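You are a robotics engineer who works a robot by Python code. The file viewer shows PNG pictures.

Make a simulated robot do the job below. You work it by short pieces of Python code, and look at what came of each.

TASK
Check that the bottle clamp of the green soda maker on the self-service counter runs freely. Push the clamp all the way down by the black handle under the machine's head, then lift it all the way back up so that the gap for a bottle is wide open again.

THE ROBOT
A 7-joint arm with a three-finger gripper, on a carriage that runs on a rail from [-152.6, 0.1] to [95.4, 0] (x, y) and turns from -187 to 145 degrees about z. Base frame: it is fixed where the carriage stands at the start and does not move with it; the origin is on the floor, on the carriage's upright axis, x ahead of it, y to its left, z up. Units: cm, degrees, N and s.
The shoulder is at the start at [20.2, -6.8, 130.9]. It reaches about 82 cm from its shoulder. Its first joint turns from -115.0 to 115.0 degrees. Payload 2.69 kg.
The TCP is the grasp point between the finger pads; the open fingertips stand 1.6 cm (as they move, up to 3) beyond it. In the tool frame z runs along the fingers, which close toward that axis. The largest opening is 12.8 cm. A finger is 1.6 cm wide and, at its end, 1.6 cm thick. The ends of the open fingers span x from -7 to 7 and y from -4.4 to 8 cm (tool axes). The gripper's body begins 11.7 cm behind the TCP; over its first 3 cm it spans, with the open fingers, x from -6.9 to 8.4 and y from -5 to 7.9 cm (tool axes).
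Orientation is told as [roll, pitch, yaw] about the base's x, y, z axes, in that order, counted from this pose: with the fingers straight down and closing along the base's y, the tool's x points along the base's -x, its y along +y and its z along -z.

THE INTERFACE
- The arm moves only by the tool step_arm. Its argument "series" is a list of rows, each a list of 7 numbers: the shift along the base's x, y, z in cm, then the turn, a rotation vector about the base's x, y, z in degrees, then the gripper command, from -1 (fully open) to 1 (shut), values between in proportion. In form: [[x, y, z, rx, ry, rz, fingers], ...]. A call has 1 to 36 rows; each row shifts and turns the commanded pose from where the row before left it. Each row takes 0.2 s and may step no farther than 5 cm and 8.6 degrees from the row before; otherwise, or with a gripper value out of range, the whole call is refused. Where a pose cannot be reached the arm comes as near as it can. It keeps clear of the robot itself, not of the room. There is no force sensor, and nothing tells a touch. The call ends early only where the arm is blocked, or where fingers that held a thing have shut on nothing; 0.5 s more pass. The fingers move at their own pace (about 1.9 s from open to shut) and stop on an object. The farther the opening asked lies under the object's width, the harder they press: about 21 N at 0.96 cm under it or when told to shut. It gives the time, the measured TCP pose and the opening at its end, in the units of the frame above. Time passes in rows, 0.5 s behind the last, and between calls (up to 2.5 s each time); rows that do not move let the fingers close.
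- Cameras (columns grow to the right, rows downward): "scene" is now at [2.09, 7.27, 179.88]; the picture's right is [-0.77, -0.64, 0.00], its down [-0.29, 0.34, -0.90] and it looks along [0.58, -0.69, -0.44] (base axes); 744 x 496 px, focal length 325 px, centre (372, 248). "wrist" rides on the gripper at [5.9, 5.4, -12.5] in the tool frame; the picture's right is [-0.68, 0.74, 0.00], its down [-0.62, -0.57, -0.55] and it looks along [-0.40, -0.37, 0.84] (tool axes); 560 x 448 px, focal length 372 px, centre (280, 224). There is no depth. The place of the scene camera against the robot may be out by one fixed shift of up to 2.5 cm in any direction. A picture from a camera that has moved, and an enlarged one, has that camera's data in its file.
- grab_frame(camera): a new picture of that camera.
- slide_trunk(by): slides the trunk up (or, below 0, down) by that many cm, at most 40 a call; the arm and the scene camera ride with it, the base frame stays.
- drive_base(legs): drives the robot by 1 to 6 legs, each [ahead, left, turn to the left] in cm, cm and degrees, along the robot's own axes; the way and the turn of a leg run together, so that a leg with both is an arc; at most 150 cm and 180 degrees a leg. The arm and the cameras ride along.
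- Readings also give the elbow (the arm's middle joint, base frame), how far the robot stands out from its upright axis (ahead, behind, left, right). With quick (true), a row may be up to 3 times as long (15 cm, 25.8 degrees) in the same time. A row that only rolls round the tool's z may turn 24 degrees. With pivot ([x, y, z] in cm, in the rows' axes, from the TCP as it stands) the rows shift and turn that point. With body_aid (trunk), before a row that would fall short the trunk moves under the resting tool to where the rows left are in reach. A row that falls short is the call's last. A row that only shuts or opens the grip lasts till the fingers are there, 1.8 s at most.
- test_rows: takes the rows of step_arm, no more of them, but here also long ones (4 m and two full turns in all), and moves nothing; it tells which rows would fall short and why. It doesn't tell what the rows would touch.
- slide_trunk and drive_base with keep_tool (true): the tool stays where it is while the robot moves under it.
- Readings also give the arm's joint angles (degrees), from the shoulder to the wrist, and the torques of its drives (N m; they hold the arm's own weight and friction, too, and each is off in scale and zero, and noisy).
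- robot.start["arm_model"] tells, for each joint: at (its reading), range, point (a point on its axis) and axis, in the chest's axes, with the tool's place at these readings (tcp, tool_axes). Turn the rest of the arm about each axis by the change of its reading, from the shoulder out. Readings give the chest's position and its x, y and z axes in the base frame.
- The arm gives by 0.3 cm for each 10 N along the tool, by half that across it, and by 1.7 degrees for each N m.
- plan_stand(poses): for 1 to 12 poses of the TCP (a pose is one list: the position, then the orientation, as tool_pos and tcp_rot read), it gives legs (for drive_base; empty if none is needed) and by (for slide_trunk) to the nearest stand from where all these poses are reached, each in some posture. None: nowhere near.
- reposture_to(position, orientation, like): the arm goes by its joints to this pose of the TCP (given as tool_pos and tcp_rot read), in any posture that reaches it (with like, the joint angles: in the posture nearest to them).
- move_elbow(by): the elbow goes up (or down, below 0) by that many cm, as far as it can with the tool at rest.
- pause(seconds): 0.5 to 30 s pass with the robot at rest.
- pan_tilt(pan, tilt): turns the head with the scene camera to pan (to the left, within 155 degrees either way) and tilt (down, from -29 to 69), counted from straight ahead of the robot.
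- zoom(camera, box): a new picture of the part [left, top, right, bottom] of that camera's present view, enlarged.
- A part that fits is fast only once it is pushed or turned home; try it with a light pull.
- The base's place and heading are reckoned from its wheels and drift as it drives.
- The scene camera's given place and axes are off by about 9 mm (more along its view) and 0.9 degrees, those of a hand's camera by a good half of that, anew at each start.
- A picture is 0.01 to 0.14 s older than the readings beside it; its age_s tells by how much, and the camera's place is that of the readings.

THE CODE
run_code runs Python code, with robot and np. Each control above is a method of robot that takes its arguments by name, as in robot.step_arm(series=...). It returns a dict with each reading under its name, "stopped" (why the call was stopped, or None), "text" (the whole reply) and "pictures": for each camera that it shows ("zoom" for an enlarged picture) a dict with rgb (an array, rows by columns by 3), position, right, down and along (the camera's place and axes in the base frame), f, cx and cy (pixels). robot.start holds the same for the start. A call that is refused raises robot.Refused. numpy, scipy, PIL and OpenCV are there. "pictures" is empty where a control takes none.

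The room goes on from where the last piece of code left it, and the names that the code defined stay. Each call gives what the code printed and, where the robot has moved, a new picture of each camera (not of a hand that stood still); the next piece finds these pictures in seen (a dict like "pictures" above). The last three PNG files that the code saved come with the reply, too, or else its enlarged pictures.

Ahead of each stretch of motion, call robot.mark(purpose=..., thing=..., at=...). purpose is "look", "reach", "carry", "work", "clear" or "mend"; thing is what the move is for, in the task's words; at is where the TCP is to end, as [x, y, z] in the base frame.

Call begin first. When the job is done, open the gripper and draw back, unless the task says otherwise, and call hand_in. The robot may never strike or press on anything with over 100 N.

Request:
begin()

```text
The code runs in /workdir/runs/start0.
t: 0.0
tool_pos: [25.54, -26.2, 147.48]
tcp_rot: [-0.1, 0.0, 0.0]
finger_gap: 12.8
joint angles: [25.6, 49.2, -5.2, 68.0, -70.9, 160.3, -145.7]
joint torques: [0.33, 0.42, -3.42, -5.29, 0.12, -0.03, 0.0]
elbow: [20.39, -7.78, 162.03]
trunk travel left (down, up): [-94.6, 4.4]
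robot x, y, heading: [-0.12, 0.19, -0.1]
stands out: [116.4, 173.6, 24.2, 32.0]
chest position: [-0.0, -0.03, 132.81]
chest axes: [[1.0, 0.0, 0.0], [0.0, 1.0, 0.0], [0.0, 0.0, 1.0]]
head pan, tilt: [-49.9, 26.3]
at 0 s; pictures: scene, wrist
```

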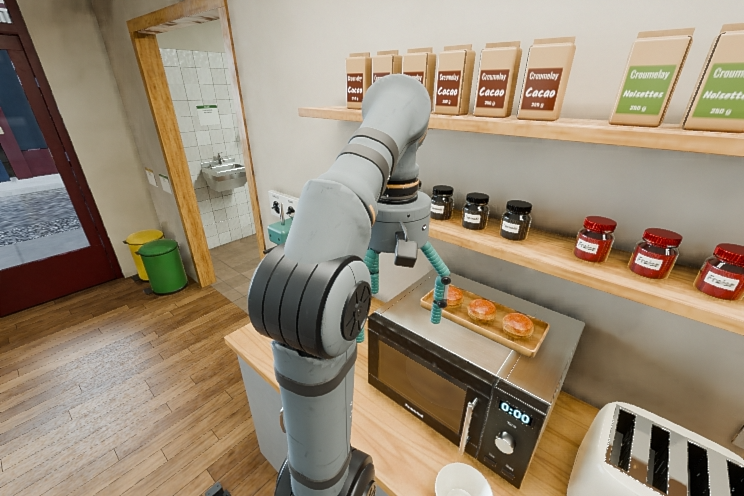

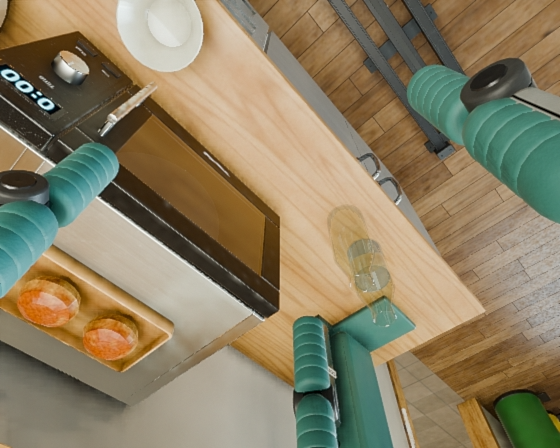

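```python
import json
s=robot.start
for k,v in s.items():
    if k not in('pictures','text'): print(k,v)
for c,p in s['pictures'].items():
    print(c,{k:v for k,v in p.items() if k!='rgb'})
z=robot.zoom(camera='scene',box=[220,170,400,290])
z=robot.zoom(camera='wrist',box=[260,220,500,448])
```

```text
stopped None
t 0.0
tool_pos [25.54, -26.2, 147.48]
tcp_rot [-0.1, 0.0, 0.0]
finger_gap 12.8
joint angles [25.6, 49.2, -5.2, 68.0, -70.9, 160.3, -145.7]
joint torques [0.33, 0.42, -3.42, -5.29, 0.12, -0.03, 0.0]
elbow [20.39, -7.78, 162.03]
trunk travel left (down, up) [-94.6, 4.4]
robot x, y, heading [-0.12, 0.19, -0.1]
stands out [116.4, 173.6, 24.2, 32.0]
chest position [-0.0, -0.03, 132.81]
chest axes [[1.0, 0.0, 0.0], [0.0, 1.0, 0.0], [0.0, 0.0, 1.0]]
head pan, tilt [-49.9, 26.3]
arm_model {'at': [25.59, 49.21, -5.15, 67.95, -70.88, 160.33, -145.66], 'range': [[-112.0, 112.0], [-135.0, 135.0], [-18.0, 155.0], [2.0, 147.0], [-164.0, 164.0], [-164.0, 164.0], [-172.0, 172.0]], 'point': [[6.0, 0.0, -10.0], [20.16, -6.78, -2.0], [20.16, -6.78, 0.0], [20.4, -7.67, 28.92], [21.72, -12.52, 35.45], [25.42, -26.12, 42.7], [25.42, -26.13, 35.7]], 'axis': [[0.0, 0.0, -1.0], [0.0, 0.0, -1.0], [0.965, 0.2622, 0.0], [0.965, 0.2622, 0.0], [0.2332, -0.8583, 0.4571], [0.4884, -0.7158, -0.499], [0.0004, -0.0013, -1.0]], 'slides': [False, False, False, False, False, False, False], 'tcp': [25.43, -26.16, 14.7], 'tool_axes': [[-1.0, 0.0004, -0.0004], [0.0004, 1.0, -0.0013], [0.0004, -0.0013, -1.0]]}
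scene {'position': array([  2.09,   7.27, 179.88]), 'right': array([-0.765, -0.644,  0.   ]), 'down': array([-0.2853,  0.339 , -0.8965]), 'along': array([ 0.5773, -0.6859, -0.4431]), 'f': 325.2, 'cx': 372.0, 'cy': 248.0, 'age_s': 0.094}
wrist {'position': array([ 19.44, -20.62, 160.09]), 'right': array([ 6.780e-01,  7.351e-01, -7.000e-04]), 'down': array([ 0.6141, -0.5658,  0.5503]), 'along': array([ 0.4041, -0.3734, -0.835 ]), 'f': 371.7, 'cx': 280.0, 'cy': 224.0, 'age_s': 0.074}
at 0 s; pictures: 002_zoom.png, 003_zoom.png
```

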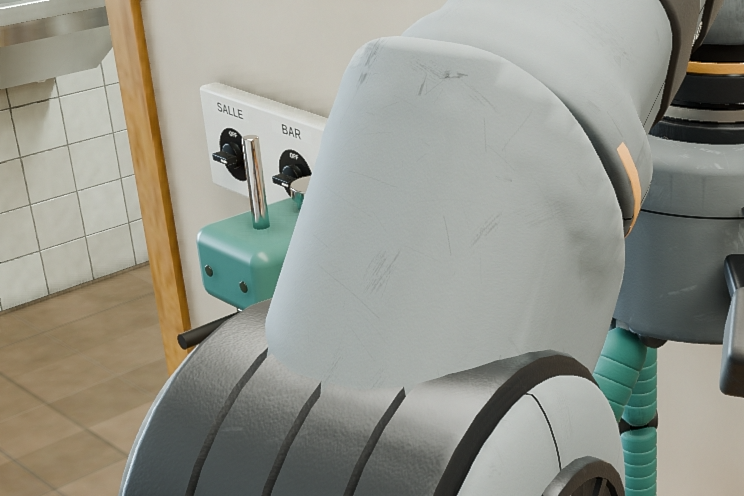

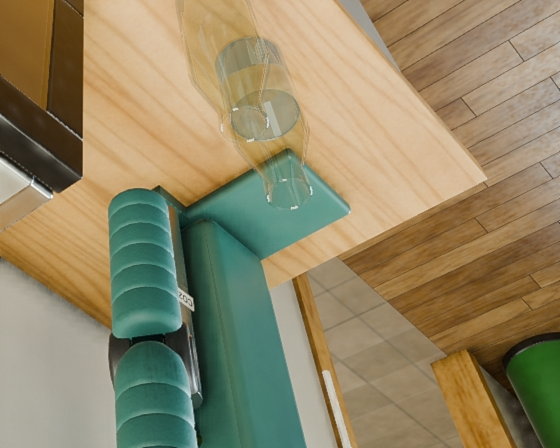

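```python
from PIL import Image, ImageDraw
from scipy.spatial.transform import Rotation as Rot
np.set_printoptions(precision=2,suppress=True)
def ray(p,u,v):
    d=np.array(p['along'])+np.array(p['right'])*(u-p['cx'])/p['f']+np.array(p['down'])*(v-p['cy'])/p['f']
    return np.array(p['position'],float),d/np.linalg.norm(d)
def tri(*obs):
    A=np.zeros((3,3));b=np.zeros(3);R=[ray(*o) for o in obs]
    for o,d in R:
        M=np.eye(3)-np.outer(d,d);A+=M;b+=M@o
    x=np.linalg.solve(A,b)
    return x,[round(float(np.linalg.norm(np.cross(x-o,d))),2) for o,d in R]
def onp(p,u,v,ax,val):
    o,d=ray(p,u,v);return o+d*(val-o[ax])/d[ax]
def proj(p,X):
    d=np.array(X,float)-p['position'];z=d@p['along']
    return np.array([p['cx']+p['f']*(d@p['right'])/z,p['cy']+p['f']*(d@p['down'])/z])
S0=s['pictures']['scene'];W0=s['pictures']['wrist']
print('corner',tri((S0,225,338),(W0,485,311)))
print('mw top corner',tri((S0,369,316),(W0,279,313)))
print('knob',tri((S0,504,442),(W0,68,68)))
print('cake',tri((S0,482,308),(W0,47,300)))
zs=robot.zoom(camera='scene',box=[220,170,400,290])['pictures']['zoom']
zw=robot.zoom(camera='wrist',box=[260,220,500,448])['pictures']['zoom']
print({k:v for k,v in zs.items() if k!='rgb'})
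for z in (100,105):
  for n,uv in dict(base1=(289,150),base2=(351,208),base3=(262,260),bot=(268,115),bot2=(215,10)).items(): print(z,n,onp(zw,*uv,2,z))
for uv in [(183,340),(198,235),(240,266)]:
    print([onp(zs,*uv,0,x) for x in (70,80,90)])
```

```text
corner (array([107.19, -30.22,  93.32]), [0.4, 0.4])
mw top corner (array([ 49.28, -47.98, 122.54]), [0.41, 0.41])
knob (array([  8.67, -45.75, 110.97]), [0.48, 0.48])
cake (array([ 23.79, -60.9 , 130.02]), [0.44, 0.44])
{'position': array([  2.09,   7.27, 179.88]), 'right': array([-0.77, -0.64,  0.  ]), 'down': array([-0.29,  0.34, -0.9 ]), 'along': array([ 0.58, -0.69, -0.44]), 'f': 1344.0, 'cx': 628.3, 'cy': 322.4, 'age_s': 0.094}
100 base1 [ 78.39 -43.45 100.  ]
100 base2 [ 91.48 -43.37 100.  ]
100 base3 [ 92.24 -56.85 100.  ]
100 bot [ 72.44 -42.18 100.  ]
100 bot2 [ 57.5  -38.11 100.  ]
105 base1 [ 73.49 -41.55 105.  ]
105 base2 [ 85.49 -41.48 105.  ]
105 base3 [ 86.19 -53.84 105.  ]
105 bot [ 68.03 -40.38 105.  ]
105 bot2 [ 54.33 -36.66 105.  ]
[array([ 70.  , -31.17, 142.53]), array([ 80.  , -36.83, 137.03]), array([ 90.  , -42.49, 131.53])]
[array([ 70.  , -33.26, 148.8 ]), array([ 80.  , -39.23, 144.22]), array([ 90.  , -45.19, 139.65])]
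[array([ 70.  , -35.81, 145.9 ]), array([ 80.  , -42.16, 140.89]), array([ 90.  , -48.5 , 135.89])]
at 0 s; pictures: 004_zoom.png, 005_zoom.png
```

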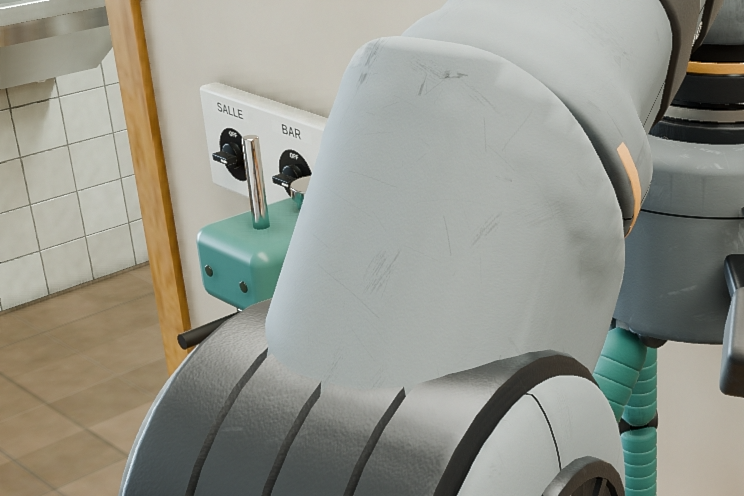

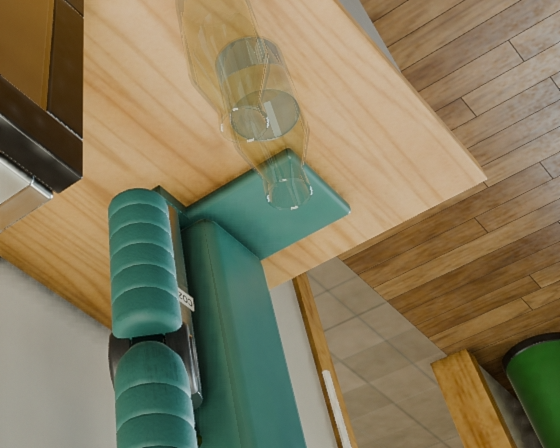

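```python
am=s['arm_model']
def fk(q,chest=np.array([0,0,132.81]),head=0):
    R=np.eye(3);t=np.zeros(3);pts=[]
    for i in range(7):
        p=np.array(am['point'][i]);a=np.array(am['axis'][i]);a=a/np.linalg.norm(a)
        pts.append(R@p+t)
        Ri=Rot.from_rotvec(a*np.radians(q[i]-am['at'][i])).as_matrix()
        t=R@(p-Ri@p)+t;R=R@Ri
    H=Rot.from_euler('z',head,degrees=True).as_matrix()
    return H@(R@np.array(am['tcp'])+t)+chest,H@R@np.array(am['tool_axes']).T,[H@p+chest for p in pts]
R0=np.diag([-1.,1,-1])
def rpy2R(r): return Rot.from_euler('xyz',r,degrees=True).as_matrix()@R0
def R2rpy(R): return Rot.from_matrix(R@R0.T).as_euler('xyz',degrees=True)
print(fk(s['joint angles'])[:2])
for o in ([-90,0,0],[-75,0,0],[-90,0,20]):
    print(o,robot.plan_stand(poses=[[91,-28,131]+o,[91,-44,131]+o,[91,-44,121]+o])['text'])
from scipy.optimize import least_squares
lo=np.array(am['range'])[:,0];hi=np.array(am['range'])[:,1]
def ik(P,R,q0,chest,head=0,w=0.01):
    q0=np.clip(np.array(q0,float),lo+.01,hi-.01)
    def f(q):
        p,Rr,_=fk(q,chest,head)
        return np.r_[p-P,30*Rot.from_matrix(Rr@R.T).as_rotvec(),w*(q-q0)]
    r=least_squares(f,q0,bounds=(lo,hi));return r.x,np.linalg.norm(r.fun[:6])
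for cx in (35,42,50):
    ch=np.array([cx,0,132.81]);q=np.array(s['joint angles']);P0=np.array(s['tool_pos'])+[cx,0,0]
    print('cx',cx)
    for a in np.linspace(0,1,7)[1:]:
        q,e=ik(P0+(np.array([91,-28,132])-P0)*a,rpy2R([-90*a,0,0]),q,ch);print(q,round(e,2))
    for P in ([91,-44,131],[91,-44,121]):
        q,e=ik(np.array(P),rpy2R([-90,0,0]),q,ch);print(' ',q,round(e,2),fk(q,ch)[2][3])
```

```text
(array([ 25.4 , -26.15, 147.51]), array([[-1., -0., -0.],
       [-0.,  1., -0.],
       [ 0., -0., -1.]]))
[-90, 0, 0] legs: [[30.04, -0.01, 0.0]]
by: 0.0
[-75, 0, 0] legs: [[30.04, -0.01, 0.0]]
by: 0.0
[-90, 0, 20] legs: [[22.54, -0.01, 0.0]]
by: 0.0
cx 35
[  11.1    49.36  -11.9    84.43  -45.92  115.82 -100.46] 0.05
[ -2.64  46.68 -13.99 100.16 -47.45  87.08 -66.92] 0.03
[-14.2   43.96  -8.87 112.71 -64.7   69.75 -30.76] 0.03
[-21.13  40.43   3.75 120.06 -91.59  69.23   4.63] 0.03
[ -24.21   37.28   22.52  119.29 -114.63   83.22   26.23] 0.02
[ -23.78   33.87   43.74  109.03 -131.18  103.07   30.93] 0.01
  [  -8.74   36.81   48.85   99.76 -141.2    90.39   34.97] 0.0 [ 77.64  -8.88 149.06]
  [  -7.82   35.6    65.24   94.47 -145.67   96.77   42.49] 0.01 [ 80.93 -10.71 141.65]
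cx 42
[  12.91   49.77  -13.67   85.95  -45.39  115.79 -102.57] 0.05
[ -0.42  48.38 -18.   103.37 -45.61  86.21 -70.71] 0.03
[-11.98  45.61 -15.71 118.77 -62.76  67.18 -33.72] 0.03
[-18.41  40.25  -5.45 130.58 -92.49  66.32   6.36] 0.04
[ -21.48   36.16   13.57  134.98 -118.14   82.43   33.73] 0.03
[ -21.72   33.29   36.59  129.37 -134.58  105.55   42.86] 0.02
  [  -4.95   37.35   41.52  119.96 -150.13   96.12   45.1 ] 0.01 [ 81.94 -10.25 151.99]
  [  -4.54   36.79   60.48  114.31 -155.51  105.59   52.21] 0.01 [ 86.25 -13.02 143.9 ]
cx 50
[  15.11   50.27  -15.64   87.56  -44.81  115.88 -105.22] 0.05
[ -7.26  65.59 -18.   103.36 -39.84  82.12 -79.53] 0.04
[-20.62  66.27 -18.   120.56 -55.87  58.05 -42.05] 0.04
[-25.81  58.31 -11.96 136.75 -93.6   56.17   6.52] 0.05
[ -29.6    53.75    6.5   146.1  -126.55   77.52   40.64] 0.04
[ -32.08   53.11   32.63  144.16 -145.43  107.81   52.54] 0.03
  [  -5.89   48.04   36.64  136.47 -164.    103.01   52.7 ] 0.07 [ 86.41 -11.78 153.76]
  [  11.83   21.15   59.4   136.55 -164.    122.1    61.36] 0.06 [ 93.6  -17.65 144.41]
at 0 s; pictures: scene, wrist
```

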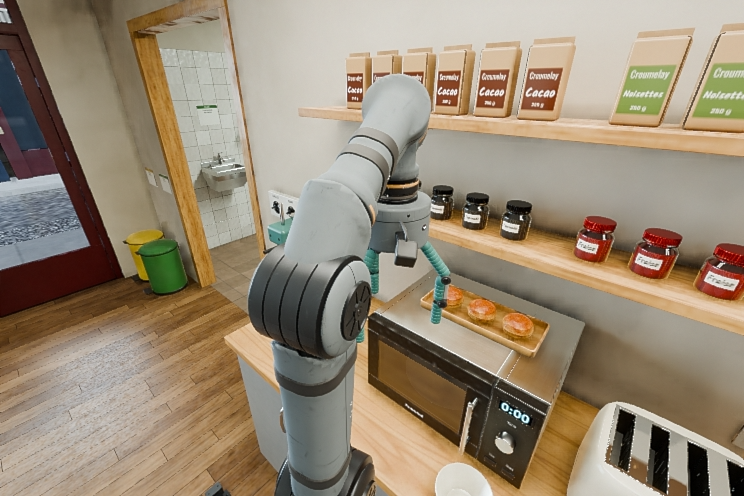

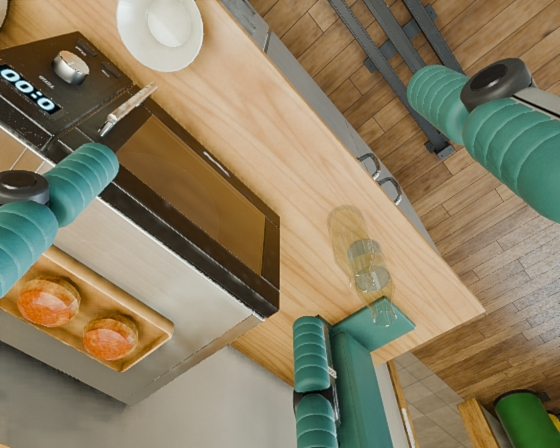

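```python
robot.mark(purpose='reach',thing='black handle of the soda maker',at=[62.5,-26.2,147.5])
r=robot.drive_base(legs=[[37,0,0]]);print(r['text'])
```

```text
t: 2.8
tool_pos: [62.46, -26.51, 147.56]
tcp_rot: [0.0, 0.1, -0.9]
finger_gap: 12.8
joint angles: [25.6, 49.2, -5.1, 68.0, -70.9, 160.3, -145.7]
joint torques: [0.14, 0.26, -3.32, -5.42, 0.04, 0.03, 0.07]
elbow: [57.59, -8.25, 161.78]
trunk travel left (down, up): [-94.6, 4.4]
robot x, y, heading: [37.61, -0.03, -1.0]
stands out: [79.2, 211.1, 24.2, 32.0]
chest position: [37.34, -0.05, 132.78]
chest axes: [[0.9999, -0.0134, -0.0007], [0.0134, 0.9999, 0.0], [0.0007, -0.0001, 1.0]]
head pan, tilt: [-49.9, 26.3]
at 3 s; pictures: scene, wrist
```

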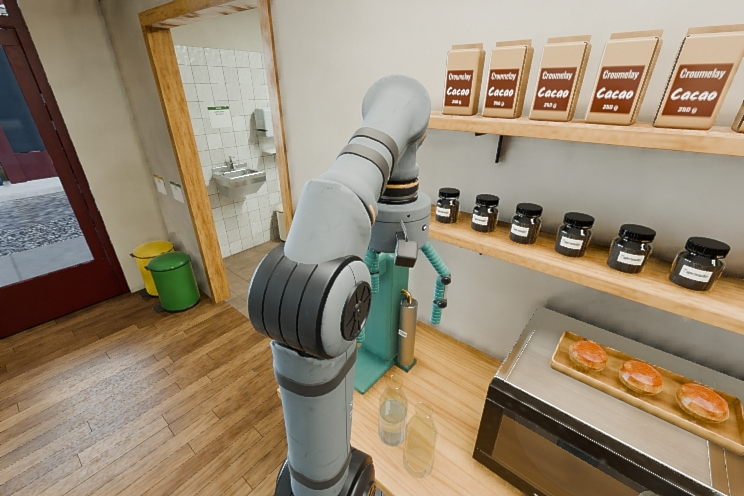

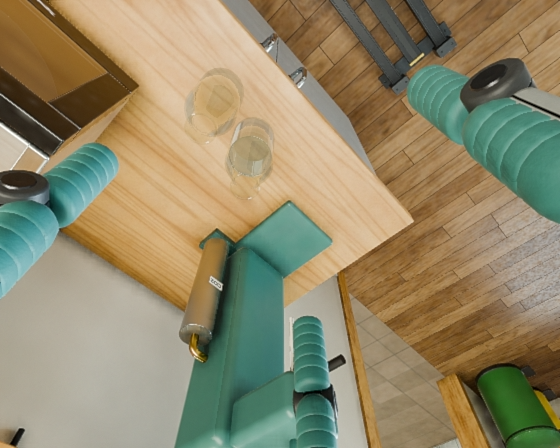

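```python
S1=seen['scene'];W1=seen['wrist']
z1=robot.zoom(camera='wrist',box=[220,310,390,446])['pictures']['zoom']
print('tip',tri((zs,183,341),(W1,343,360)))
print('corner',tri((W0,485,311),(W1,413,221)))
print('base1',tri((zw,289,150),(W1,290,201)))
print('base2',tri((zw,351,208),(W1,333,241)))
print('bottle top',tri((zw,290,194),(W1,245,188)))
```

```text
tip (array([ 89.65, -42.02, 131.65]), [0.22, 0.22])
corner (array([108.83, -30.31,  91.56]), [0.05, 0.05])
base1 (array([ 86.62, -46.57,  91.58]), [0.07, 0.07])
base2 (array([100.46, -46.16,  92.5 ]), [0.05, 0.05])
bottle top (array([ 71.58, -42.15, 111.94]), [0.06, 0.06])
at 3 s; pictures: 012_zoom.png
```

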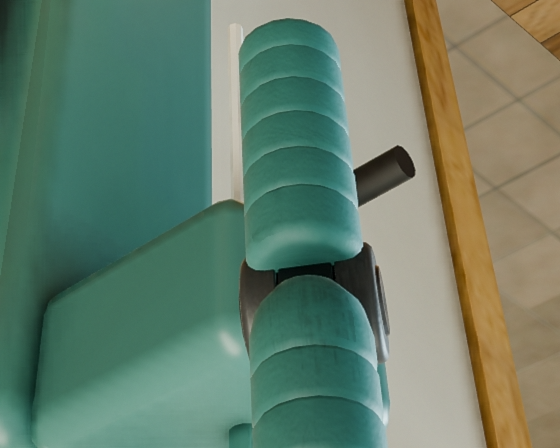

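```python
def rows_to(r,P,R,g0,g1,n):
    P0=np.array(r['tool_pos']);Ra=rpy2R(r['tcp_rot'])
    rv=Rot.from_matrix(R@Ra.T).as_rotvec(degrees=True);d=np.array(P)-P0
    u=np.linspace(0,1,n+1);e=0.35*u+0.65*(3*u**2-2*u**3);de=np.diff(e)
    return [[*map(float,d*k),*map(float,rv*k),float(g0+(g1-g0)*e[i+1])] for i,k in enumerate(de)]
rows=rows_to(r,[92.5,-30,130],rpy2R([-90,0,0]),-1,0,17)
t=robot.test_rows(series=rows);print(t['text'])
```

```text
every row is in reach
at 3 s; pictures: scene, wrist
```

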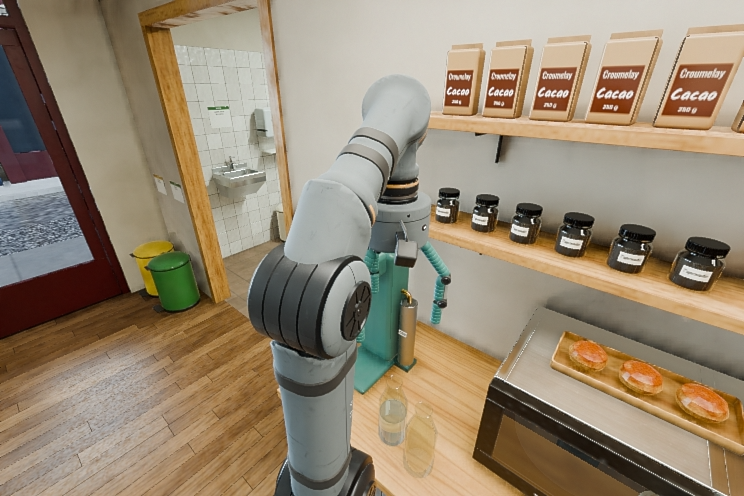

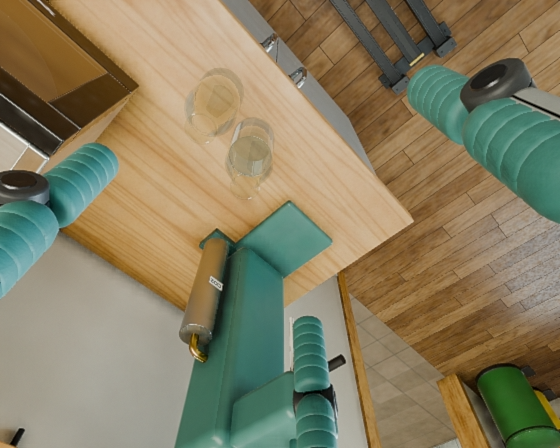

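```python
robot.mark(purpose='reach',thing='black handle of the soda maker',at=[92.5,-30,130])
r=robot.step_arm(series=rows);print(r['text'])
```

```text
t: 6.7
tool_pos: [92.38, -29.88, 129.82]
tcp_rot: [-90.3, 0.1, 0.1]
finger_gap: 6.56
joint angles: [-35.3, 51.0, 49.3, 103.8, -135.6, 99.5, 33.4]
joint torques: [0.13, 0.97, -10.36, -4.6, -0.52, 0.86, 0.07]
elbow: [79.55, 2.17, 148.87]
joints allow a turn about the tool's z of: [190.0, -200.0]
trunk travel left (down, up): [-94.6, 4.4]
robot x, y, heading: [37.63, -0.03, -1.0]
stands out: [79.2, 211.1, 24.2, 32.2]
chest position: [37.31, 0.05, 132.84]
chest axes: [[0.9999, -0.0134, 0.0002], [0.0134, 0.9999, 0.0], [-0.0002, 0.0, 1.0]]
head pan, tilt: [-49.9, 26.3]
at 7 s; pictures: scene, wrist
```

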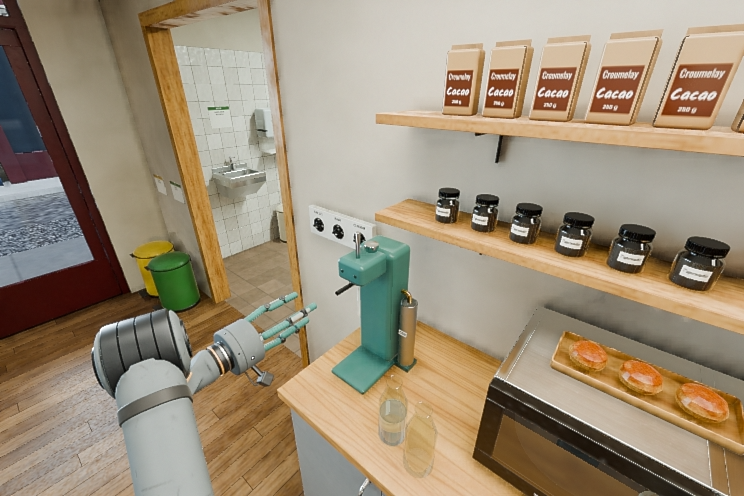

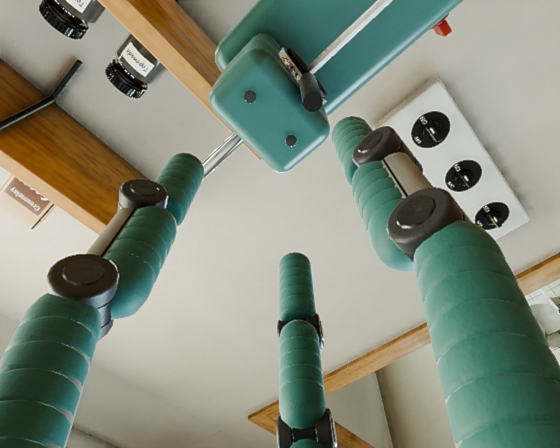

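```python
S2=seen['scene'];W2=seen['wrist']
zs2=robot.zoom(camera='scene',box=[290,220,422,308])['pictures']['zoom']
zw2=robot.zoom(camera='wrist',box=[240,20,365,120])['pictures']['zoom']
zs2b=robot.zoom(camera='scene',box=[230,220,500,400])['pictures']['zoom']
```

```text
at 7 s; pictures: 017_zoom.png, 018_zoom.png, 019_zoom.png
```

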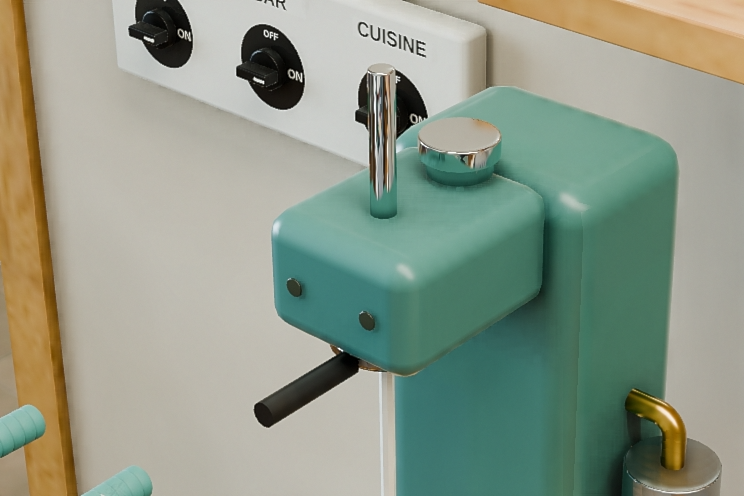

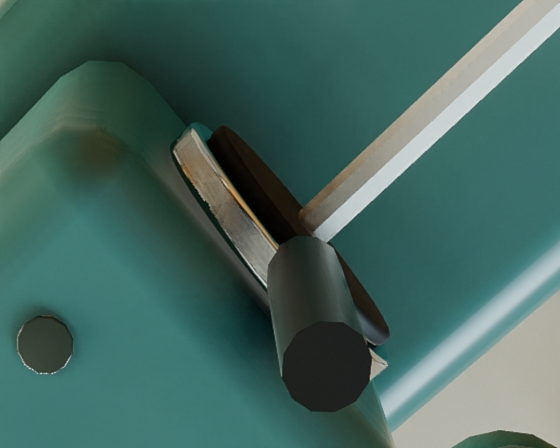

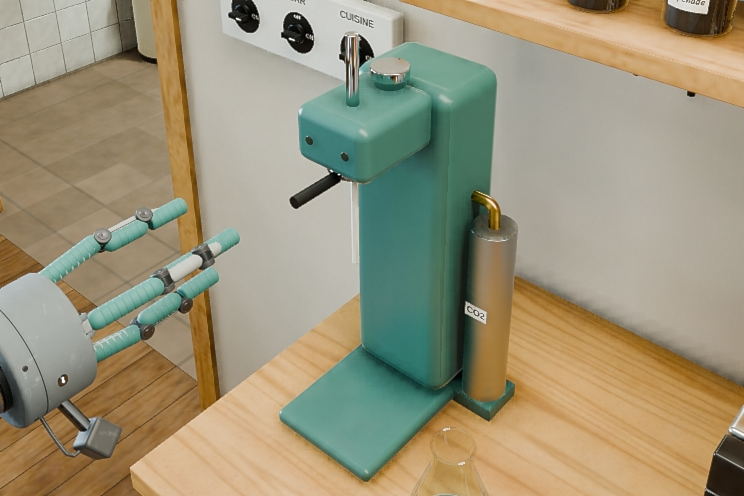

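```python
tip,e=tri((zs2,263,414),(zw2,327,367));print('tip',tip,e)
print('tip w-w',tri((z1,405,161),(zw2,327,367)))
print('tip all',tri((z1,405,161),(zw2,327,367),(zs2,263,414),(zs,183,341)))
print('root',tri((zs2,351,361),(zw2,303,270)))
print('screw -x',tri((zs2,367,321),(zw2,45,344)))
print('screw +x',tri((zs2,294,288),(W2,291,140)))
print('dia',88/zw2['f']*((tip-zw2['position'])@zw2['along']))
print('rod top',tri((zs2,381,68),(zs,251,137)), 'rod base',tri((zs2,383,212),(zs,261,225)))
for n,uv in dict(rodtop=(381,68),rodbase=(383,212),root=(351,361)).items(): print(n,onp(zs2,*uv,0,tip[0]))
print('tube bottom',onp(zs2b,355,262,0,tip[0]),onp(z1,236,26,0,tip[0]))
for uv in [(279,415),(366,475),(454,393),(361,346)]: print('base',onp(zs2b,*uv,2,92.5))
for uv in [(290,201),(333,241),(285,277),(238,243)]: print('base w',onp(W1,*uv,2,92.5))
print('tcp in scene',proj(zs2b,r['tool_pos']))
print('f1',tri((zs2b,183,205),(W2,294,257)),'f2',tri((zs2b,235,236),(W2,188,160)),'f3',tri((zs2b,214,275),(W2,348,123)))
print(W2['position'],r['tool_pos'])
```

```text
tip [ 94.31 -45.04 128.18] [0.68, 0.68]
tip w-w (array([ 93.71, -44.42, 127.82]), [0.17, 0.17])
tip all (array([ 94.19, -44.77, 128.34]), [0.64, 0.77, 0.62, 0.74])
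root (array([ 94.21, -51.34, 128.13]), [0.71, 0.71])
screw -x (array([ 91.53, -49.69, 132.42]), [0.64, 0.64])
screw +x (array([ 96.77, -49.93, 132.37]), [0.55, 0.55])
dia 1.4561456873799583
rod top (array([ 95.01, -54.33, 144.05]), [0.15, 0.15]) rod base (array([ 94.72, -53.96, 136.33]), [0.19, 0.19])
rodtop [ 94.31 -53.48 144.37]
rodbase [ 94.31 -53.4  136.49]
root [ 94.31 -50.71 128.96]
tube bottom [ 94.31 -53.22 116.33] [ 94.31 -53.78 114.42]
base [102.08 -47.05  92.5 ]
base [ 87.86 -47.18  92.5 ]
base [ 87.3  -63.83  92.5 ]
base [102.11 -62.66  92.5 ]
base w [ 86.21 -46.16  92.5 ]
base w [100.44 -46.1   92.5 ]
base w [100.9  -61.22  92.5 ]
base w [ 86.23 -62.04  92.5 ]
tcp in scene [191.26 276.26]
f1 (array([ 97.18, -33.81, 132.96]), [0.44, 0.44]) f2 (array([ 89.49, -33.5 , 132.89]), [0.76, 0.76]) f3 (array([ 93.39, -33.85, 126.35]), [0.88, 0.88])
[ 86.57 -17.46 124.41] [92.38, -29.88, 129.82]
at 7 s; pictures: none, as the robot has not moved
```

```python
robot.mark(purpose='reach',thing='black handle of the soda maker',at=[93.7,-39.5,127.8])
cmd=np.array([92.5,-30,130.])
def lin(d,g0,g1,n):
    u=np.linspace(0,1,n+1);e=0.35*u+0.65*(3*u**2-2*u**3);de=np.diff(e)
    return [[*map(float,np.array(d)*k),0,0,0,float(g0+(g1-g0)*e[i+1])] for i,k in enumerate(de)]
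d=np.array([93.7,-39.5,127.8])-r['tool_pos']
r=robot.step_arm(series=lin(d,0,0.4,6));print(r['text'])
W3=r['pictures']['wrist']
zs3=robot.zoom(camera='scene',box=[290,250,410,330])['pictures']['zoom']
zw3=robot.zoom(camera='wrist',box=[180,50,380,210])['pictures']['zoom']
```

```text
t: 8.3
tool_pos: [93.88, -39.68, 128.13]
tcp_rot: [-90.3, 0.1, -0.1]
finger_gap: 3.83
joint angles: [-24.6, 50.2, 55.2, 94.6, -140.8, 92.5, 34.8]
joint torques: [0.06, 0.89, -11.21, -5.17, -0.57, 0.9, 0.06]
elbow: [80.69, -4.99, 146.3]
joints allow a turn about the tool's z of: [140.0, -210.0]
trunk travel left (down, up): [-94.6, 4.4]
robot x, y, heading: [37.63, -0.03, -1.0]
stands out: [79.2, 211.1, 24.2, 41.9]
chest position: [37.32, 0.05, 132.84]
chest axes: [[0.9999, -0.0134, 0.0001], [0.0134, 0.9999, -0.0001], [-0.0001, 0.0001, 1.0]]
head pan, tilt: [-49.9, 26.3]
Traceback (most recent call last):
  File "code10", line 8, in <module>
    W3=r['pictures']['wrist']
       ~~~~~~~~~~~~~^^^^^^^^^
KeyError: 'wrist'
at 8 s; pictures: scene, wrist
```

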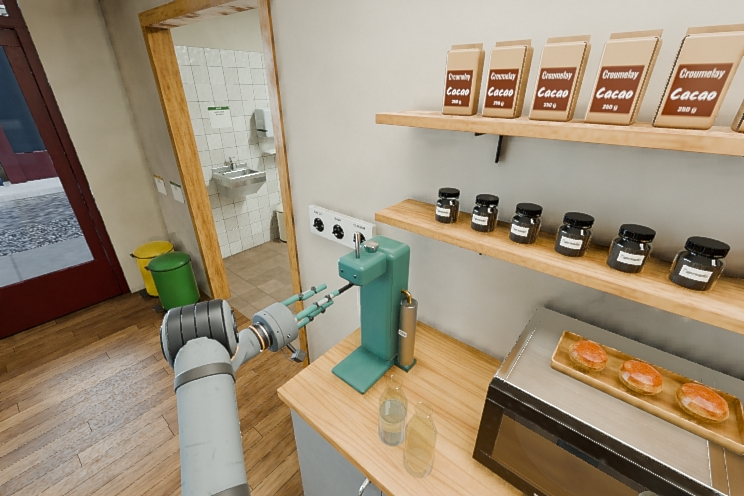

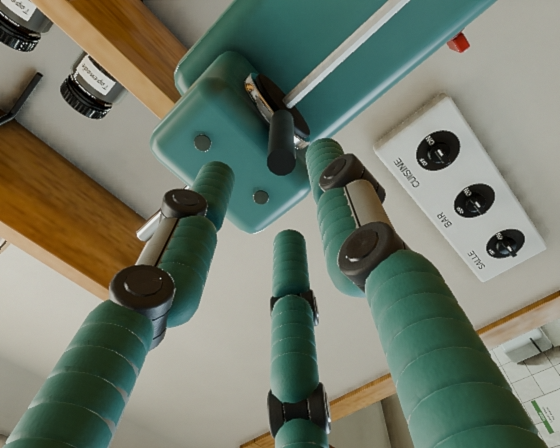

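```python
W3=seen['wrist'];S3=seen['scene'];r3=r
zs3=robot.zoom(camera='scene',box=[270,250,390,330])['pictures']['zoom']
zw3=robot.zoom(camera='wrist',box=[150,60,390,252])['pictures']['zoom']
print(proj(zw3,[93.71,-44.42,127.82]))
```

```text
[314.41 237.8 ]
at 8 s; pictures: 022_zoom.png, 023_zoom.png
```

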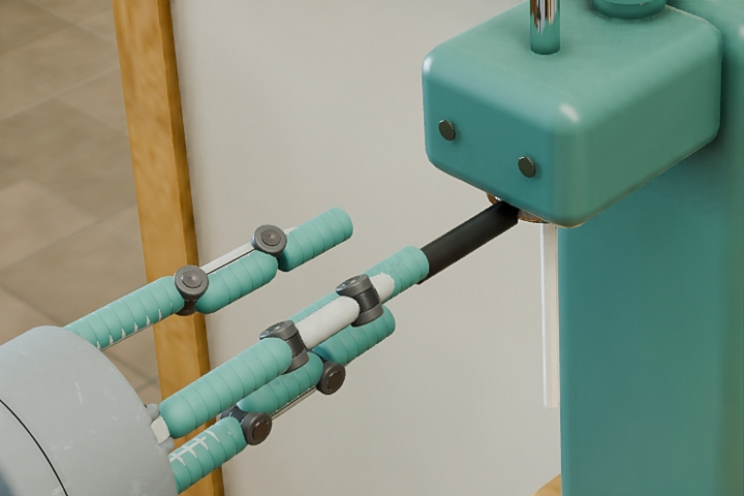

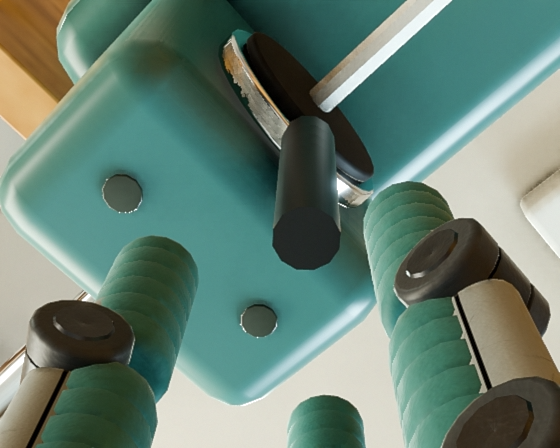

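```python
print('tip',tri((zw2,327,367),(zw3,306.5,237.5)),tri((zw2,327,367),(zw3,306.5,237.5),(z1,405,161)))
print('screw -x',tri((zw2,45,344),(zw3,122,194)))
print('screw +x',tri((W2,291,140),(zw3,258,321)))
a2=88/zw2['f'];a3=68/zw3['f'];dz=(zw3['position']-zw2['position'])@zw3['along']
d3=dz*a2/(a3-a2);print('depth',d3,'dia',d3*a3)
o,dd=ray(zw3,306.5,237.5);print(o+dd*d3/(dd@zw3['along']))
Rt=rpy2R(r['tcp_rot']);P=np.array(r['tool_pos'])
for zz in (2,2.5,3):
    print(zz,[proj(zw3,P+Rt@np.array([2.7*np.cos(a),2.7*np.sin(a),zz])) for a in np.radians([90,210,330])],[proj(zs3,P+Rt@np.array([2.7*np.cos(a),2.7*np.sin(a),zz])) for a in np.radians([90,210,330])])
print('fing',tri((zs3,388,320),(zw3,408,222)),tri((zs3,345,222),(zw3,325,430)),tri((zs3,421,261),(zw3,160,274)))
print('tip s-w3',tri((zs2,263,414),(zw3,306.5,237.5)),'screws',tri((zs2,367,321),(zw3,122,194)),tri((zs2,294,288),(zw3,258,321)))
print(fk(r['joint angles'],np.array(r['chest position']),-0.77)[0])
```

```text
tip (array([ 93.22, -43.2 , 127.56]), [0.03, 0.03]) (array([ 93.64, -44.37, 127.87]), [0.19, 0.08, 0.18])
screw -x (array([ 90.73, -47.76, 131.55]), [0.01, 0.01])
screw +x (array([ 95.57, -47.62, 131.5 ]), [0.02, 0.02])
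depth 16.664589689676852 dia 1.3065745404104991
[ 93.01 -42.63 127.4 ]
2 [array([420.09, 223.73]), array([336.49, 425.65]), array([169.45, 275.18])] [array([381.85, 367.93]), array([338.89, 272.39]), array([414.7 , 311.98])]
2.5 [array([417.04, 212.93]), array([335.75, 411.7 ]), array([172.86, 263.44])] [array([390.  , 362.54]), array([347.25, 267.34]), array([423.  , 306.62])]
3 [array([414.15, 202.69]), array([335.05, 398.37]), array([176.11, 252.29])] [array([398.07, 357.19]), array([355.53, 262.33]), array([431.24, 301.3 ])]
fing (array([ 94.89, -43.67, 126.19]), [0.43, 0.43]) (array([ 97.34, -43.45, 130.69]), [0.18, 0.18]) (array([ 92.2 , -43.34, 130.68]), [0.44, 0.44])
tip s-w3 (array([ 94.28, -44.97, 128.42]), [0.55, 0.55]) screws (array([ 91.43, -49.53, 132.66]), [0.55, 0.55]) (array([ 96.71, -49.73, 132.65]), [0.39, 0.39])
[ 93.76 -39.6  128.13]
at 8 s; pictures: none, as the robot has not moved
```

```python
robot.mark(purpose='reach',thing='black handle of the soda maker',at=[93.3,-44.6,127.5])
rows=[[-0.3,-0.9,-0.3,0,0,0,0.42],[-0.2,-1.6,-0.2,0,0,0,0.46],[-0.05,-1.6,-0.05,0,0,0,0.5],[0,-0.85,0,0,0,0,0.55],[0,0,0,0,0,0,1]]
r=robot.step_arm(series=rows);print(r['text']);rg=r
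zs4=robot.zoom(camera='scene',box=[280,225,415,315])['pictures']['zoom']
zw4=robot.zoom(camera='wrist',box=[150,60,390,252])['pictures']['zoom']
```

```text
t: 10.8
tool_pos: [93.37, -44.75, 127.47]
tcp_rot: [-90.0, 0.2, 0.1]
finger_gap: 1.41
joint angles: [-19.5, 50.3, 57.1, 91.4, -143.5, 88.2, 36.4]
joint torques: [0.01, -1.23, -13.71, -7.77, -1.34, 1.48, -0.07]
elbow: [80.53, -8.59, 145.81]
joints allow a turn about the tool's z of: [140.0, -210.0]
trunk travel left (down, up): [-94.6, 4.4]
robot x, y, heading: [37.63, -0.03, -1.0]
stands out: [79.2, 211.1, 24.2, 46.8]
chest position: [37.43, -0.1, 132.79]
chest axes: [[0.9999, -0.0135, -0.0001], [0.0135, 0.9999, 0.0005], [0.0001, -0.0005, 1.0]]
head pan, tilt: [-49.9, 26.3]
at 11 s; pictures: scene, wrist, 025_zoom.png, 026_zoom.png
```

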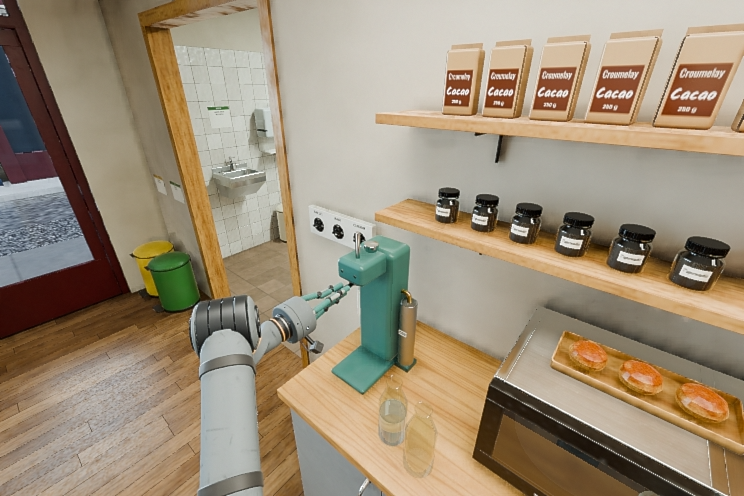

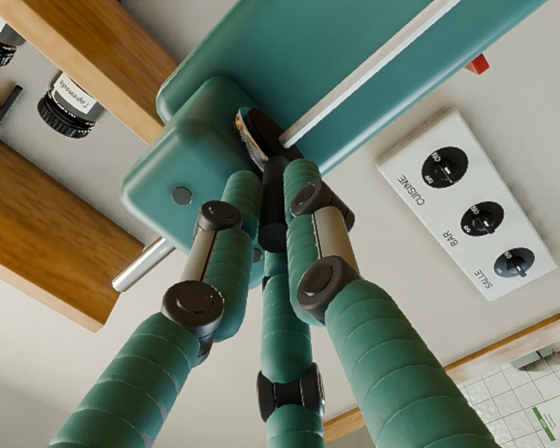

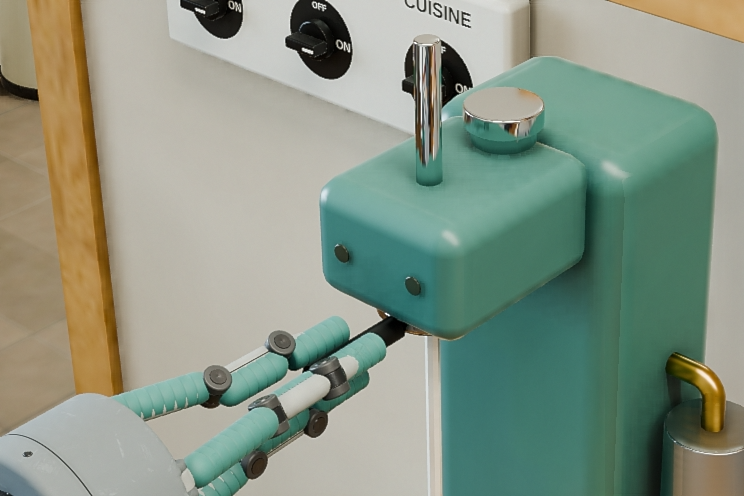

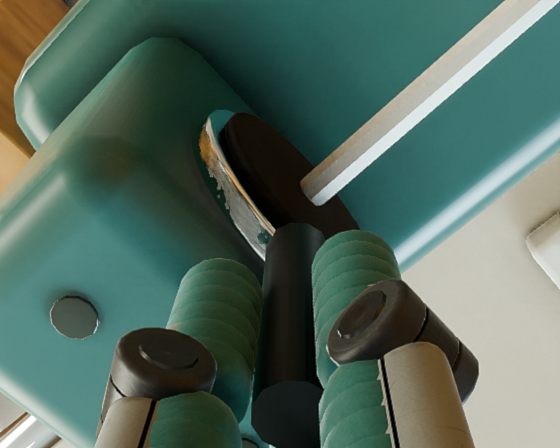

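```python
def jac(r):
    q=np.array(r['joint angles'],float);ch=np.array(r['chest position']);p0=fk(q,ch,-0.77)[0]
    return np.array([(fk(q+np.eye(7)[i]*0.01,ch,-0.77)[0]-p0)/100/np.radians(0.01) for i in range(7)])
def gfeat(q):
    q=np.array(q,float)
    def h(q):
        p,R,pts=fk(q);return np.array([pts[3][2],pts[5][2],p[2]])/100
    return np.array([(h(q+np.eye(7)[i]*0.01)-h(q))/np.radians(0.01) for i in range(7)])
free=[(s['joint angles'],s['joint torques']),([-35.3,51.0,49.3,103.8,-135.6,99.5,33.4],[0.13,0.97,-10.36,-4.6,-0.52,0.86,0.07]),(r3['joint angles'],r3['joint torques'])]
gw=np.linalg.lstsq(np.vstack([gfeat(q) for q,_ in free]),np.concatenate([t for _,t in free]),rcond=None)[0]
print(gw,[np.array(t)-gfeat(q)@gw for q,t in free])
def force(r):
    dt=np.array(r['joint torques'])-gfeat(r['joint angles'])@gw;w=np.array([.5,1,1,1,3,3,1])
    return np.linalg.lstsq(jac(r)*w[:,None],dt*w,rcond=None)[0]
print('free',force(r3),'grip',force(rg))
robot.mark(purpose='work',thing='push the bottle clamp all the way down by its black handle',at=[93.3,-44.7,124.0])
r=robot.step_arm(series=lin([0,0,-3.5],1,1,6));print(r['text']);print(force(r))
zs5=robot.zoom(camera='scene',box=[280,225,430,325])['pictures']['zoom']
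```

```text
[ 1.48 17.23  7.43] [array([ 0.33,  0.42,  1.53, -0.57,  0.12, -0.03, -0.  ]), array([ 0.13,  0.97, -0.1 , -0.63,  0.38, -0.14,  0.07]), array([ 0.06,  0.89,  0.04, -0.61,  0.37, -0.13,  0.06])]
free [-0.44 -1.55 -0.66] grip [0.72 0.62 4.11]
t: 12.3
tool_pos: [93.42, -44.69, 124.07]
tcp_rot: [-90.4, 0.0, 0.1]
finger_gap: 1.41
joint angles: [-19.0, 49.7, 62.8, 89.7, -145.9, 91.1, 39.1]
joint torques: [-0.42, -0.7, -11.1, -4.33, -0.28, 0.69, -0.11]
elbow: [81.57, -9.35, 142.92]
joints allow a turn about the tool's z of: [140.0, -210.0]
trunk travel left (down, up): [-94.6, 4.4]
robot x, y, heading: [37.64, -0.03, -1.0]
stands out: [79.2, 211.1, 24.2, 46.8]
chest position: [37.4, -0.08, 132.79]
chest axes: [[0.9999, -0.0134, 0.0001], [0.0134, 0.9999, 0.0003], [-0.0001, -0.0003, 1.0]]
head pan, tilt: [-49.9, 26.3]
[-0.23  1.4  -1.96]
at 12 s; pictures: scene, wrist, 029_zoom.png
```

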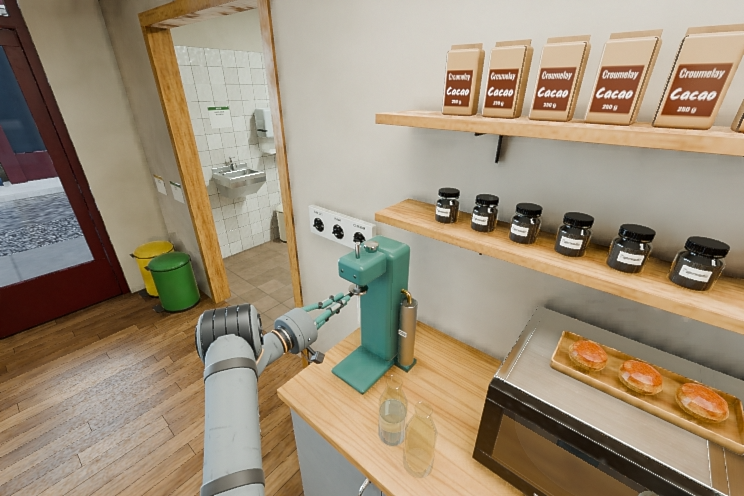

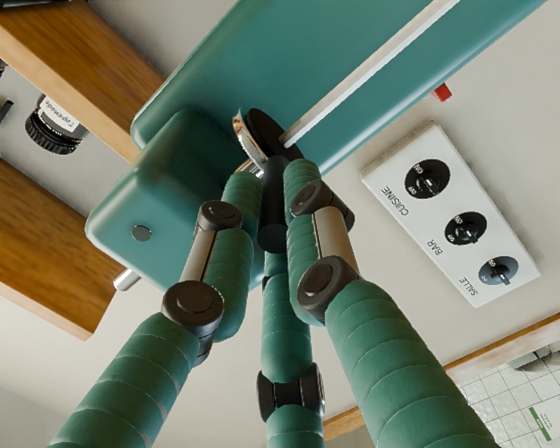

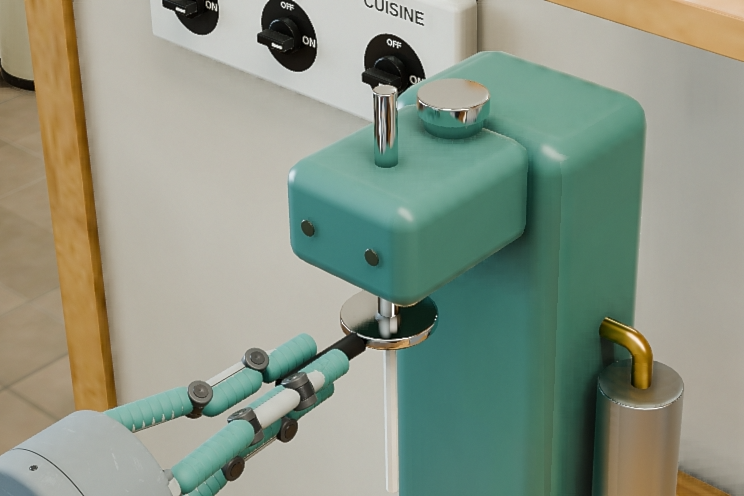

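```python
robot.mark(purpose='work',thing='push the bottle clamp all the way down by its black handle',at=[93.3,-44.7,120.0])
down=3.5
for i in range(7):
    r=robot.step_arm(series=[[0,0,-0.4,0,0,0,1]]*2);down+=0.8
    F=force(r);print(round(down,1),r['tool_pos'],r['tcp_rot'],r['finger_gap'],F,r['stopped'])
    if F[2]<-8 or r['stopped'] or abs(r['finger_gap']-1.41)>0.3: break
zs6=robot.zoom(camera='scene',box=[280,225,430,325])['pictures']['zoom']
```

```text
4.3 [93.39, -44.57, 123.34] [-90.3, 0.1, 0.3] 1.41 [-1.88  2.4  -1.68] None
5.1 [93.31, -44.68, 122.3] [-90.3, 0.1, 0.3] 1.41 [-1.16  3.29 -1.44] None
5.9 [93.44, -44.7, 121.67] [-90.3, 0.1, 0.3] 1.41 [-1.38  2.02 -1.26] None
6.7 [93.34, -44.63, 120.76] [-90.3, 0.1, 0.3] 1.41 [-1.57  0.32 -1.16] None
7.5 [93.34, -44.68, 119.99] [-90.3, 0.1, 0.2] 1.41 [-1.11  0.82 -1.28] None
8.3 [93.31, -44.62, 119.19] [-90.3, 0.1, 0.2] 1.41 [-1.53  0.51 -1.43] None
9.1 [93.35, -44.77, 118.42] [-90.3, 0.1, 0.3] 1.41 [-2.37  1.93 -1.  ] None
at 18 s; pictures: scene, wrist, 038_zoom.png
```

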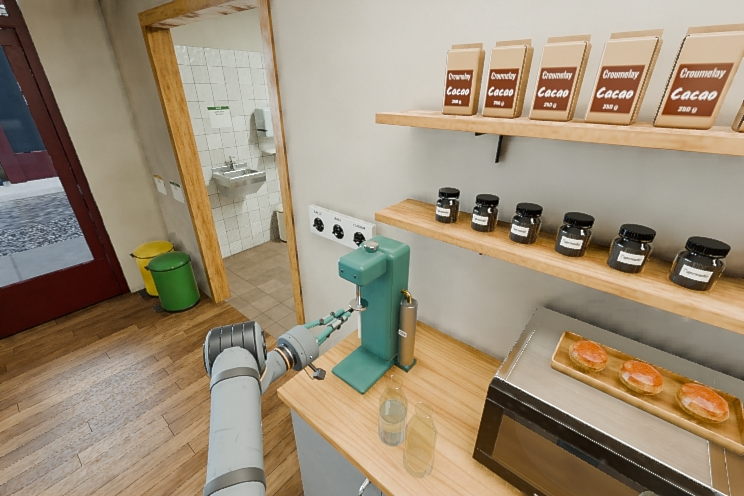

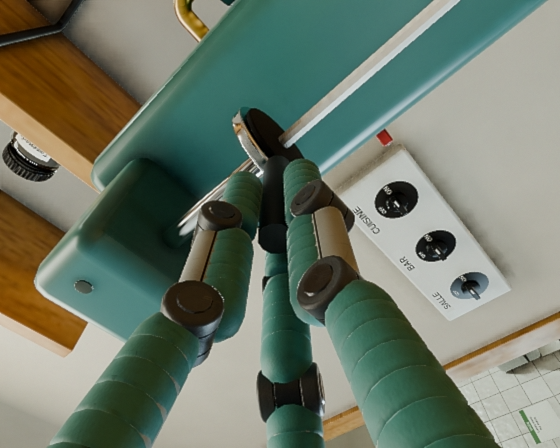

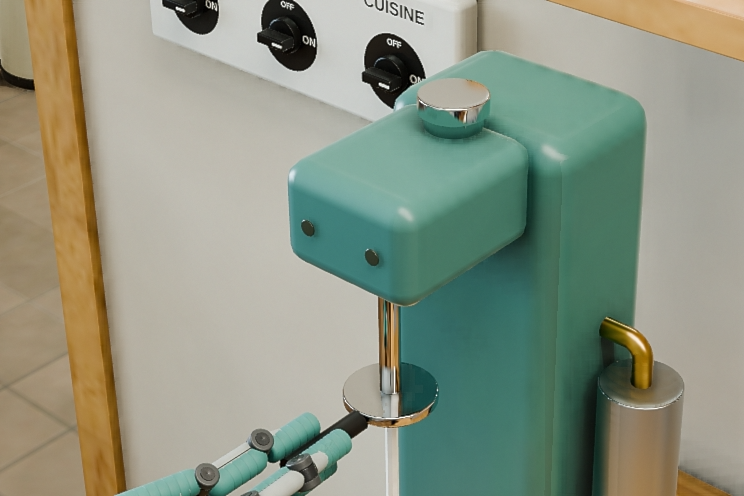

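```python
t=robot.test_rows(series=[[0,0,-1,0,0,0,1]]*7);print(t['text'])
robot.mark(purpose='work',thing='push the bottle clamp all the way down by its black handle',at=[93.3,-44.7,114.5])
if 'every row' in t['text']:
  for i in range(7):
    r=robot.step_arm(series=[[0,0,-0.4,0,0,0,1]]*2);down+=0.8
    F=force(r);print(round(down,1),r['tool_pos'],r['tcp_rot'],r['finger_gap'],F,r['stopped'])
    if F[2]<-7 or r['stopped'] or abs(r['finger_gap']-1.41)>0.3: break
print(r['text'])
zs7=robot.zoom(camera='scene',box=[260,230,470,370])['pictures']['zoom']
```

```text
every row is in reach
9.9 [93.48, -44.67, 117.51] [-90.3, 0.1, 0.3] 1.41 [-2.41  2.48 -1.25] None
10.7 [93.3, -44.73, 116.79] [-90.3, 0.1, 0.3] 1.41 [-1.93  0.27 -0.72] None
11.5 [93.44, -44.72, 115.97] [-90.3, 0.1, 0.3] 1.41 [-3.14  2.18 -1.11] None
12.3 [93.48, -44.79, 115.11] [-90.3, 0.1, 0.3] 1.41 [-1.94  0.75 -1.05] None
13.1 [93.41, -44.74, 114.38] [-90.3, 0.1, 0.3] 1.41 [-2.56  1.7  -0.8 ] None
13.9 [93.29, -44.62, 113.69] [-90.3, 0.2, 0.5] 1.41 [-4.2   2.31 -0.77] None
14.7 [93.42, -44.61, 113.34] [-90.9, -0.1, 0.3] 1.41 [-2.5   1.18 -8.1 ] None
t: 22.4
tool_pos: [93.42, -44.61, 113.34]
tcp_rot: [-90.9, -0.1, 0.3]
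finger_gap: 1.41
joint angles: [-16.5, 46.6, 81.7, 77.4, -148.9, 96.0, 43.1]
joint torques: [0.54, 0.56, -7.31, -1.23, 0.93, 0.16, -0.03]
elbow: [83.34, -10.76, 133.62]
joints allow a turn about the tool's z of: [160.0, -210.0]
trunk travel left (down, up): [-94.6, 4.4]
robot x, y, heading: [37.63, -0.03, -1.0]
stands out: [79.2, 211.1, 24.2, 46.8]
chest position: [37.38, -0.02, 133.0]
chest axes: [[0.9999, -0.0135, 0.0004], [0.0135, 0.9999, 0.0], [-0.0004, 0.0, 1.0]]
head pan, tilt: [-49.9, 26.3]
at 22 s; pictures: scene, wrist, 048_zoom.png
```

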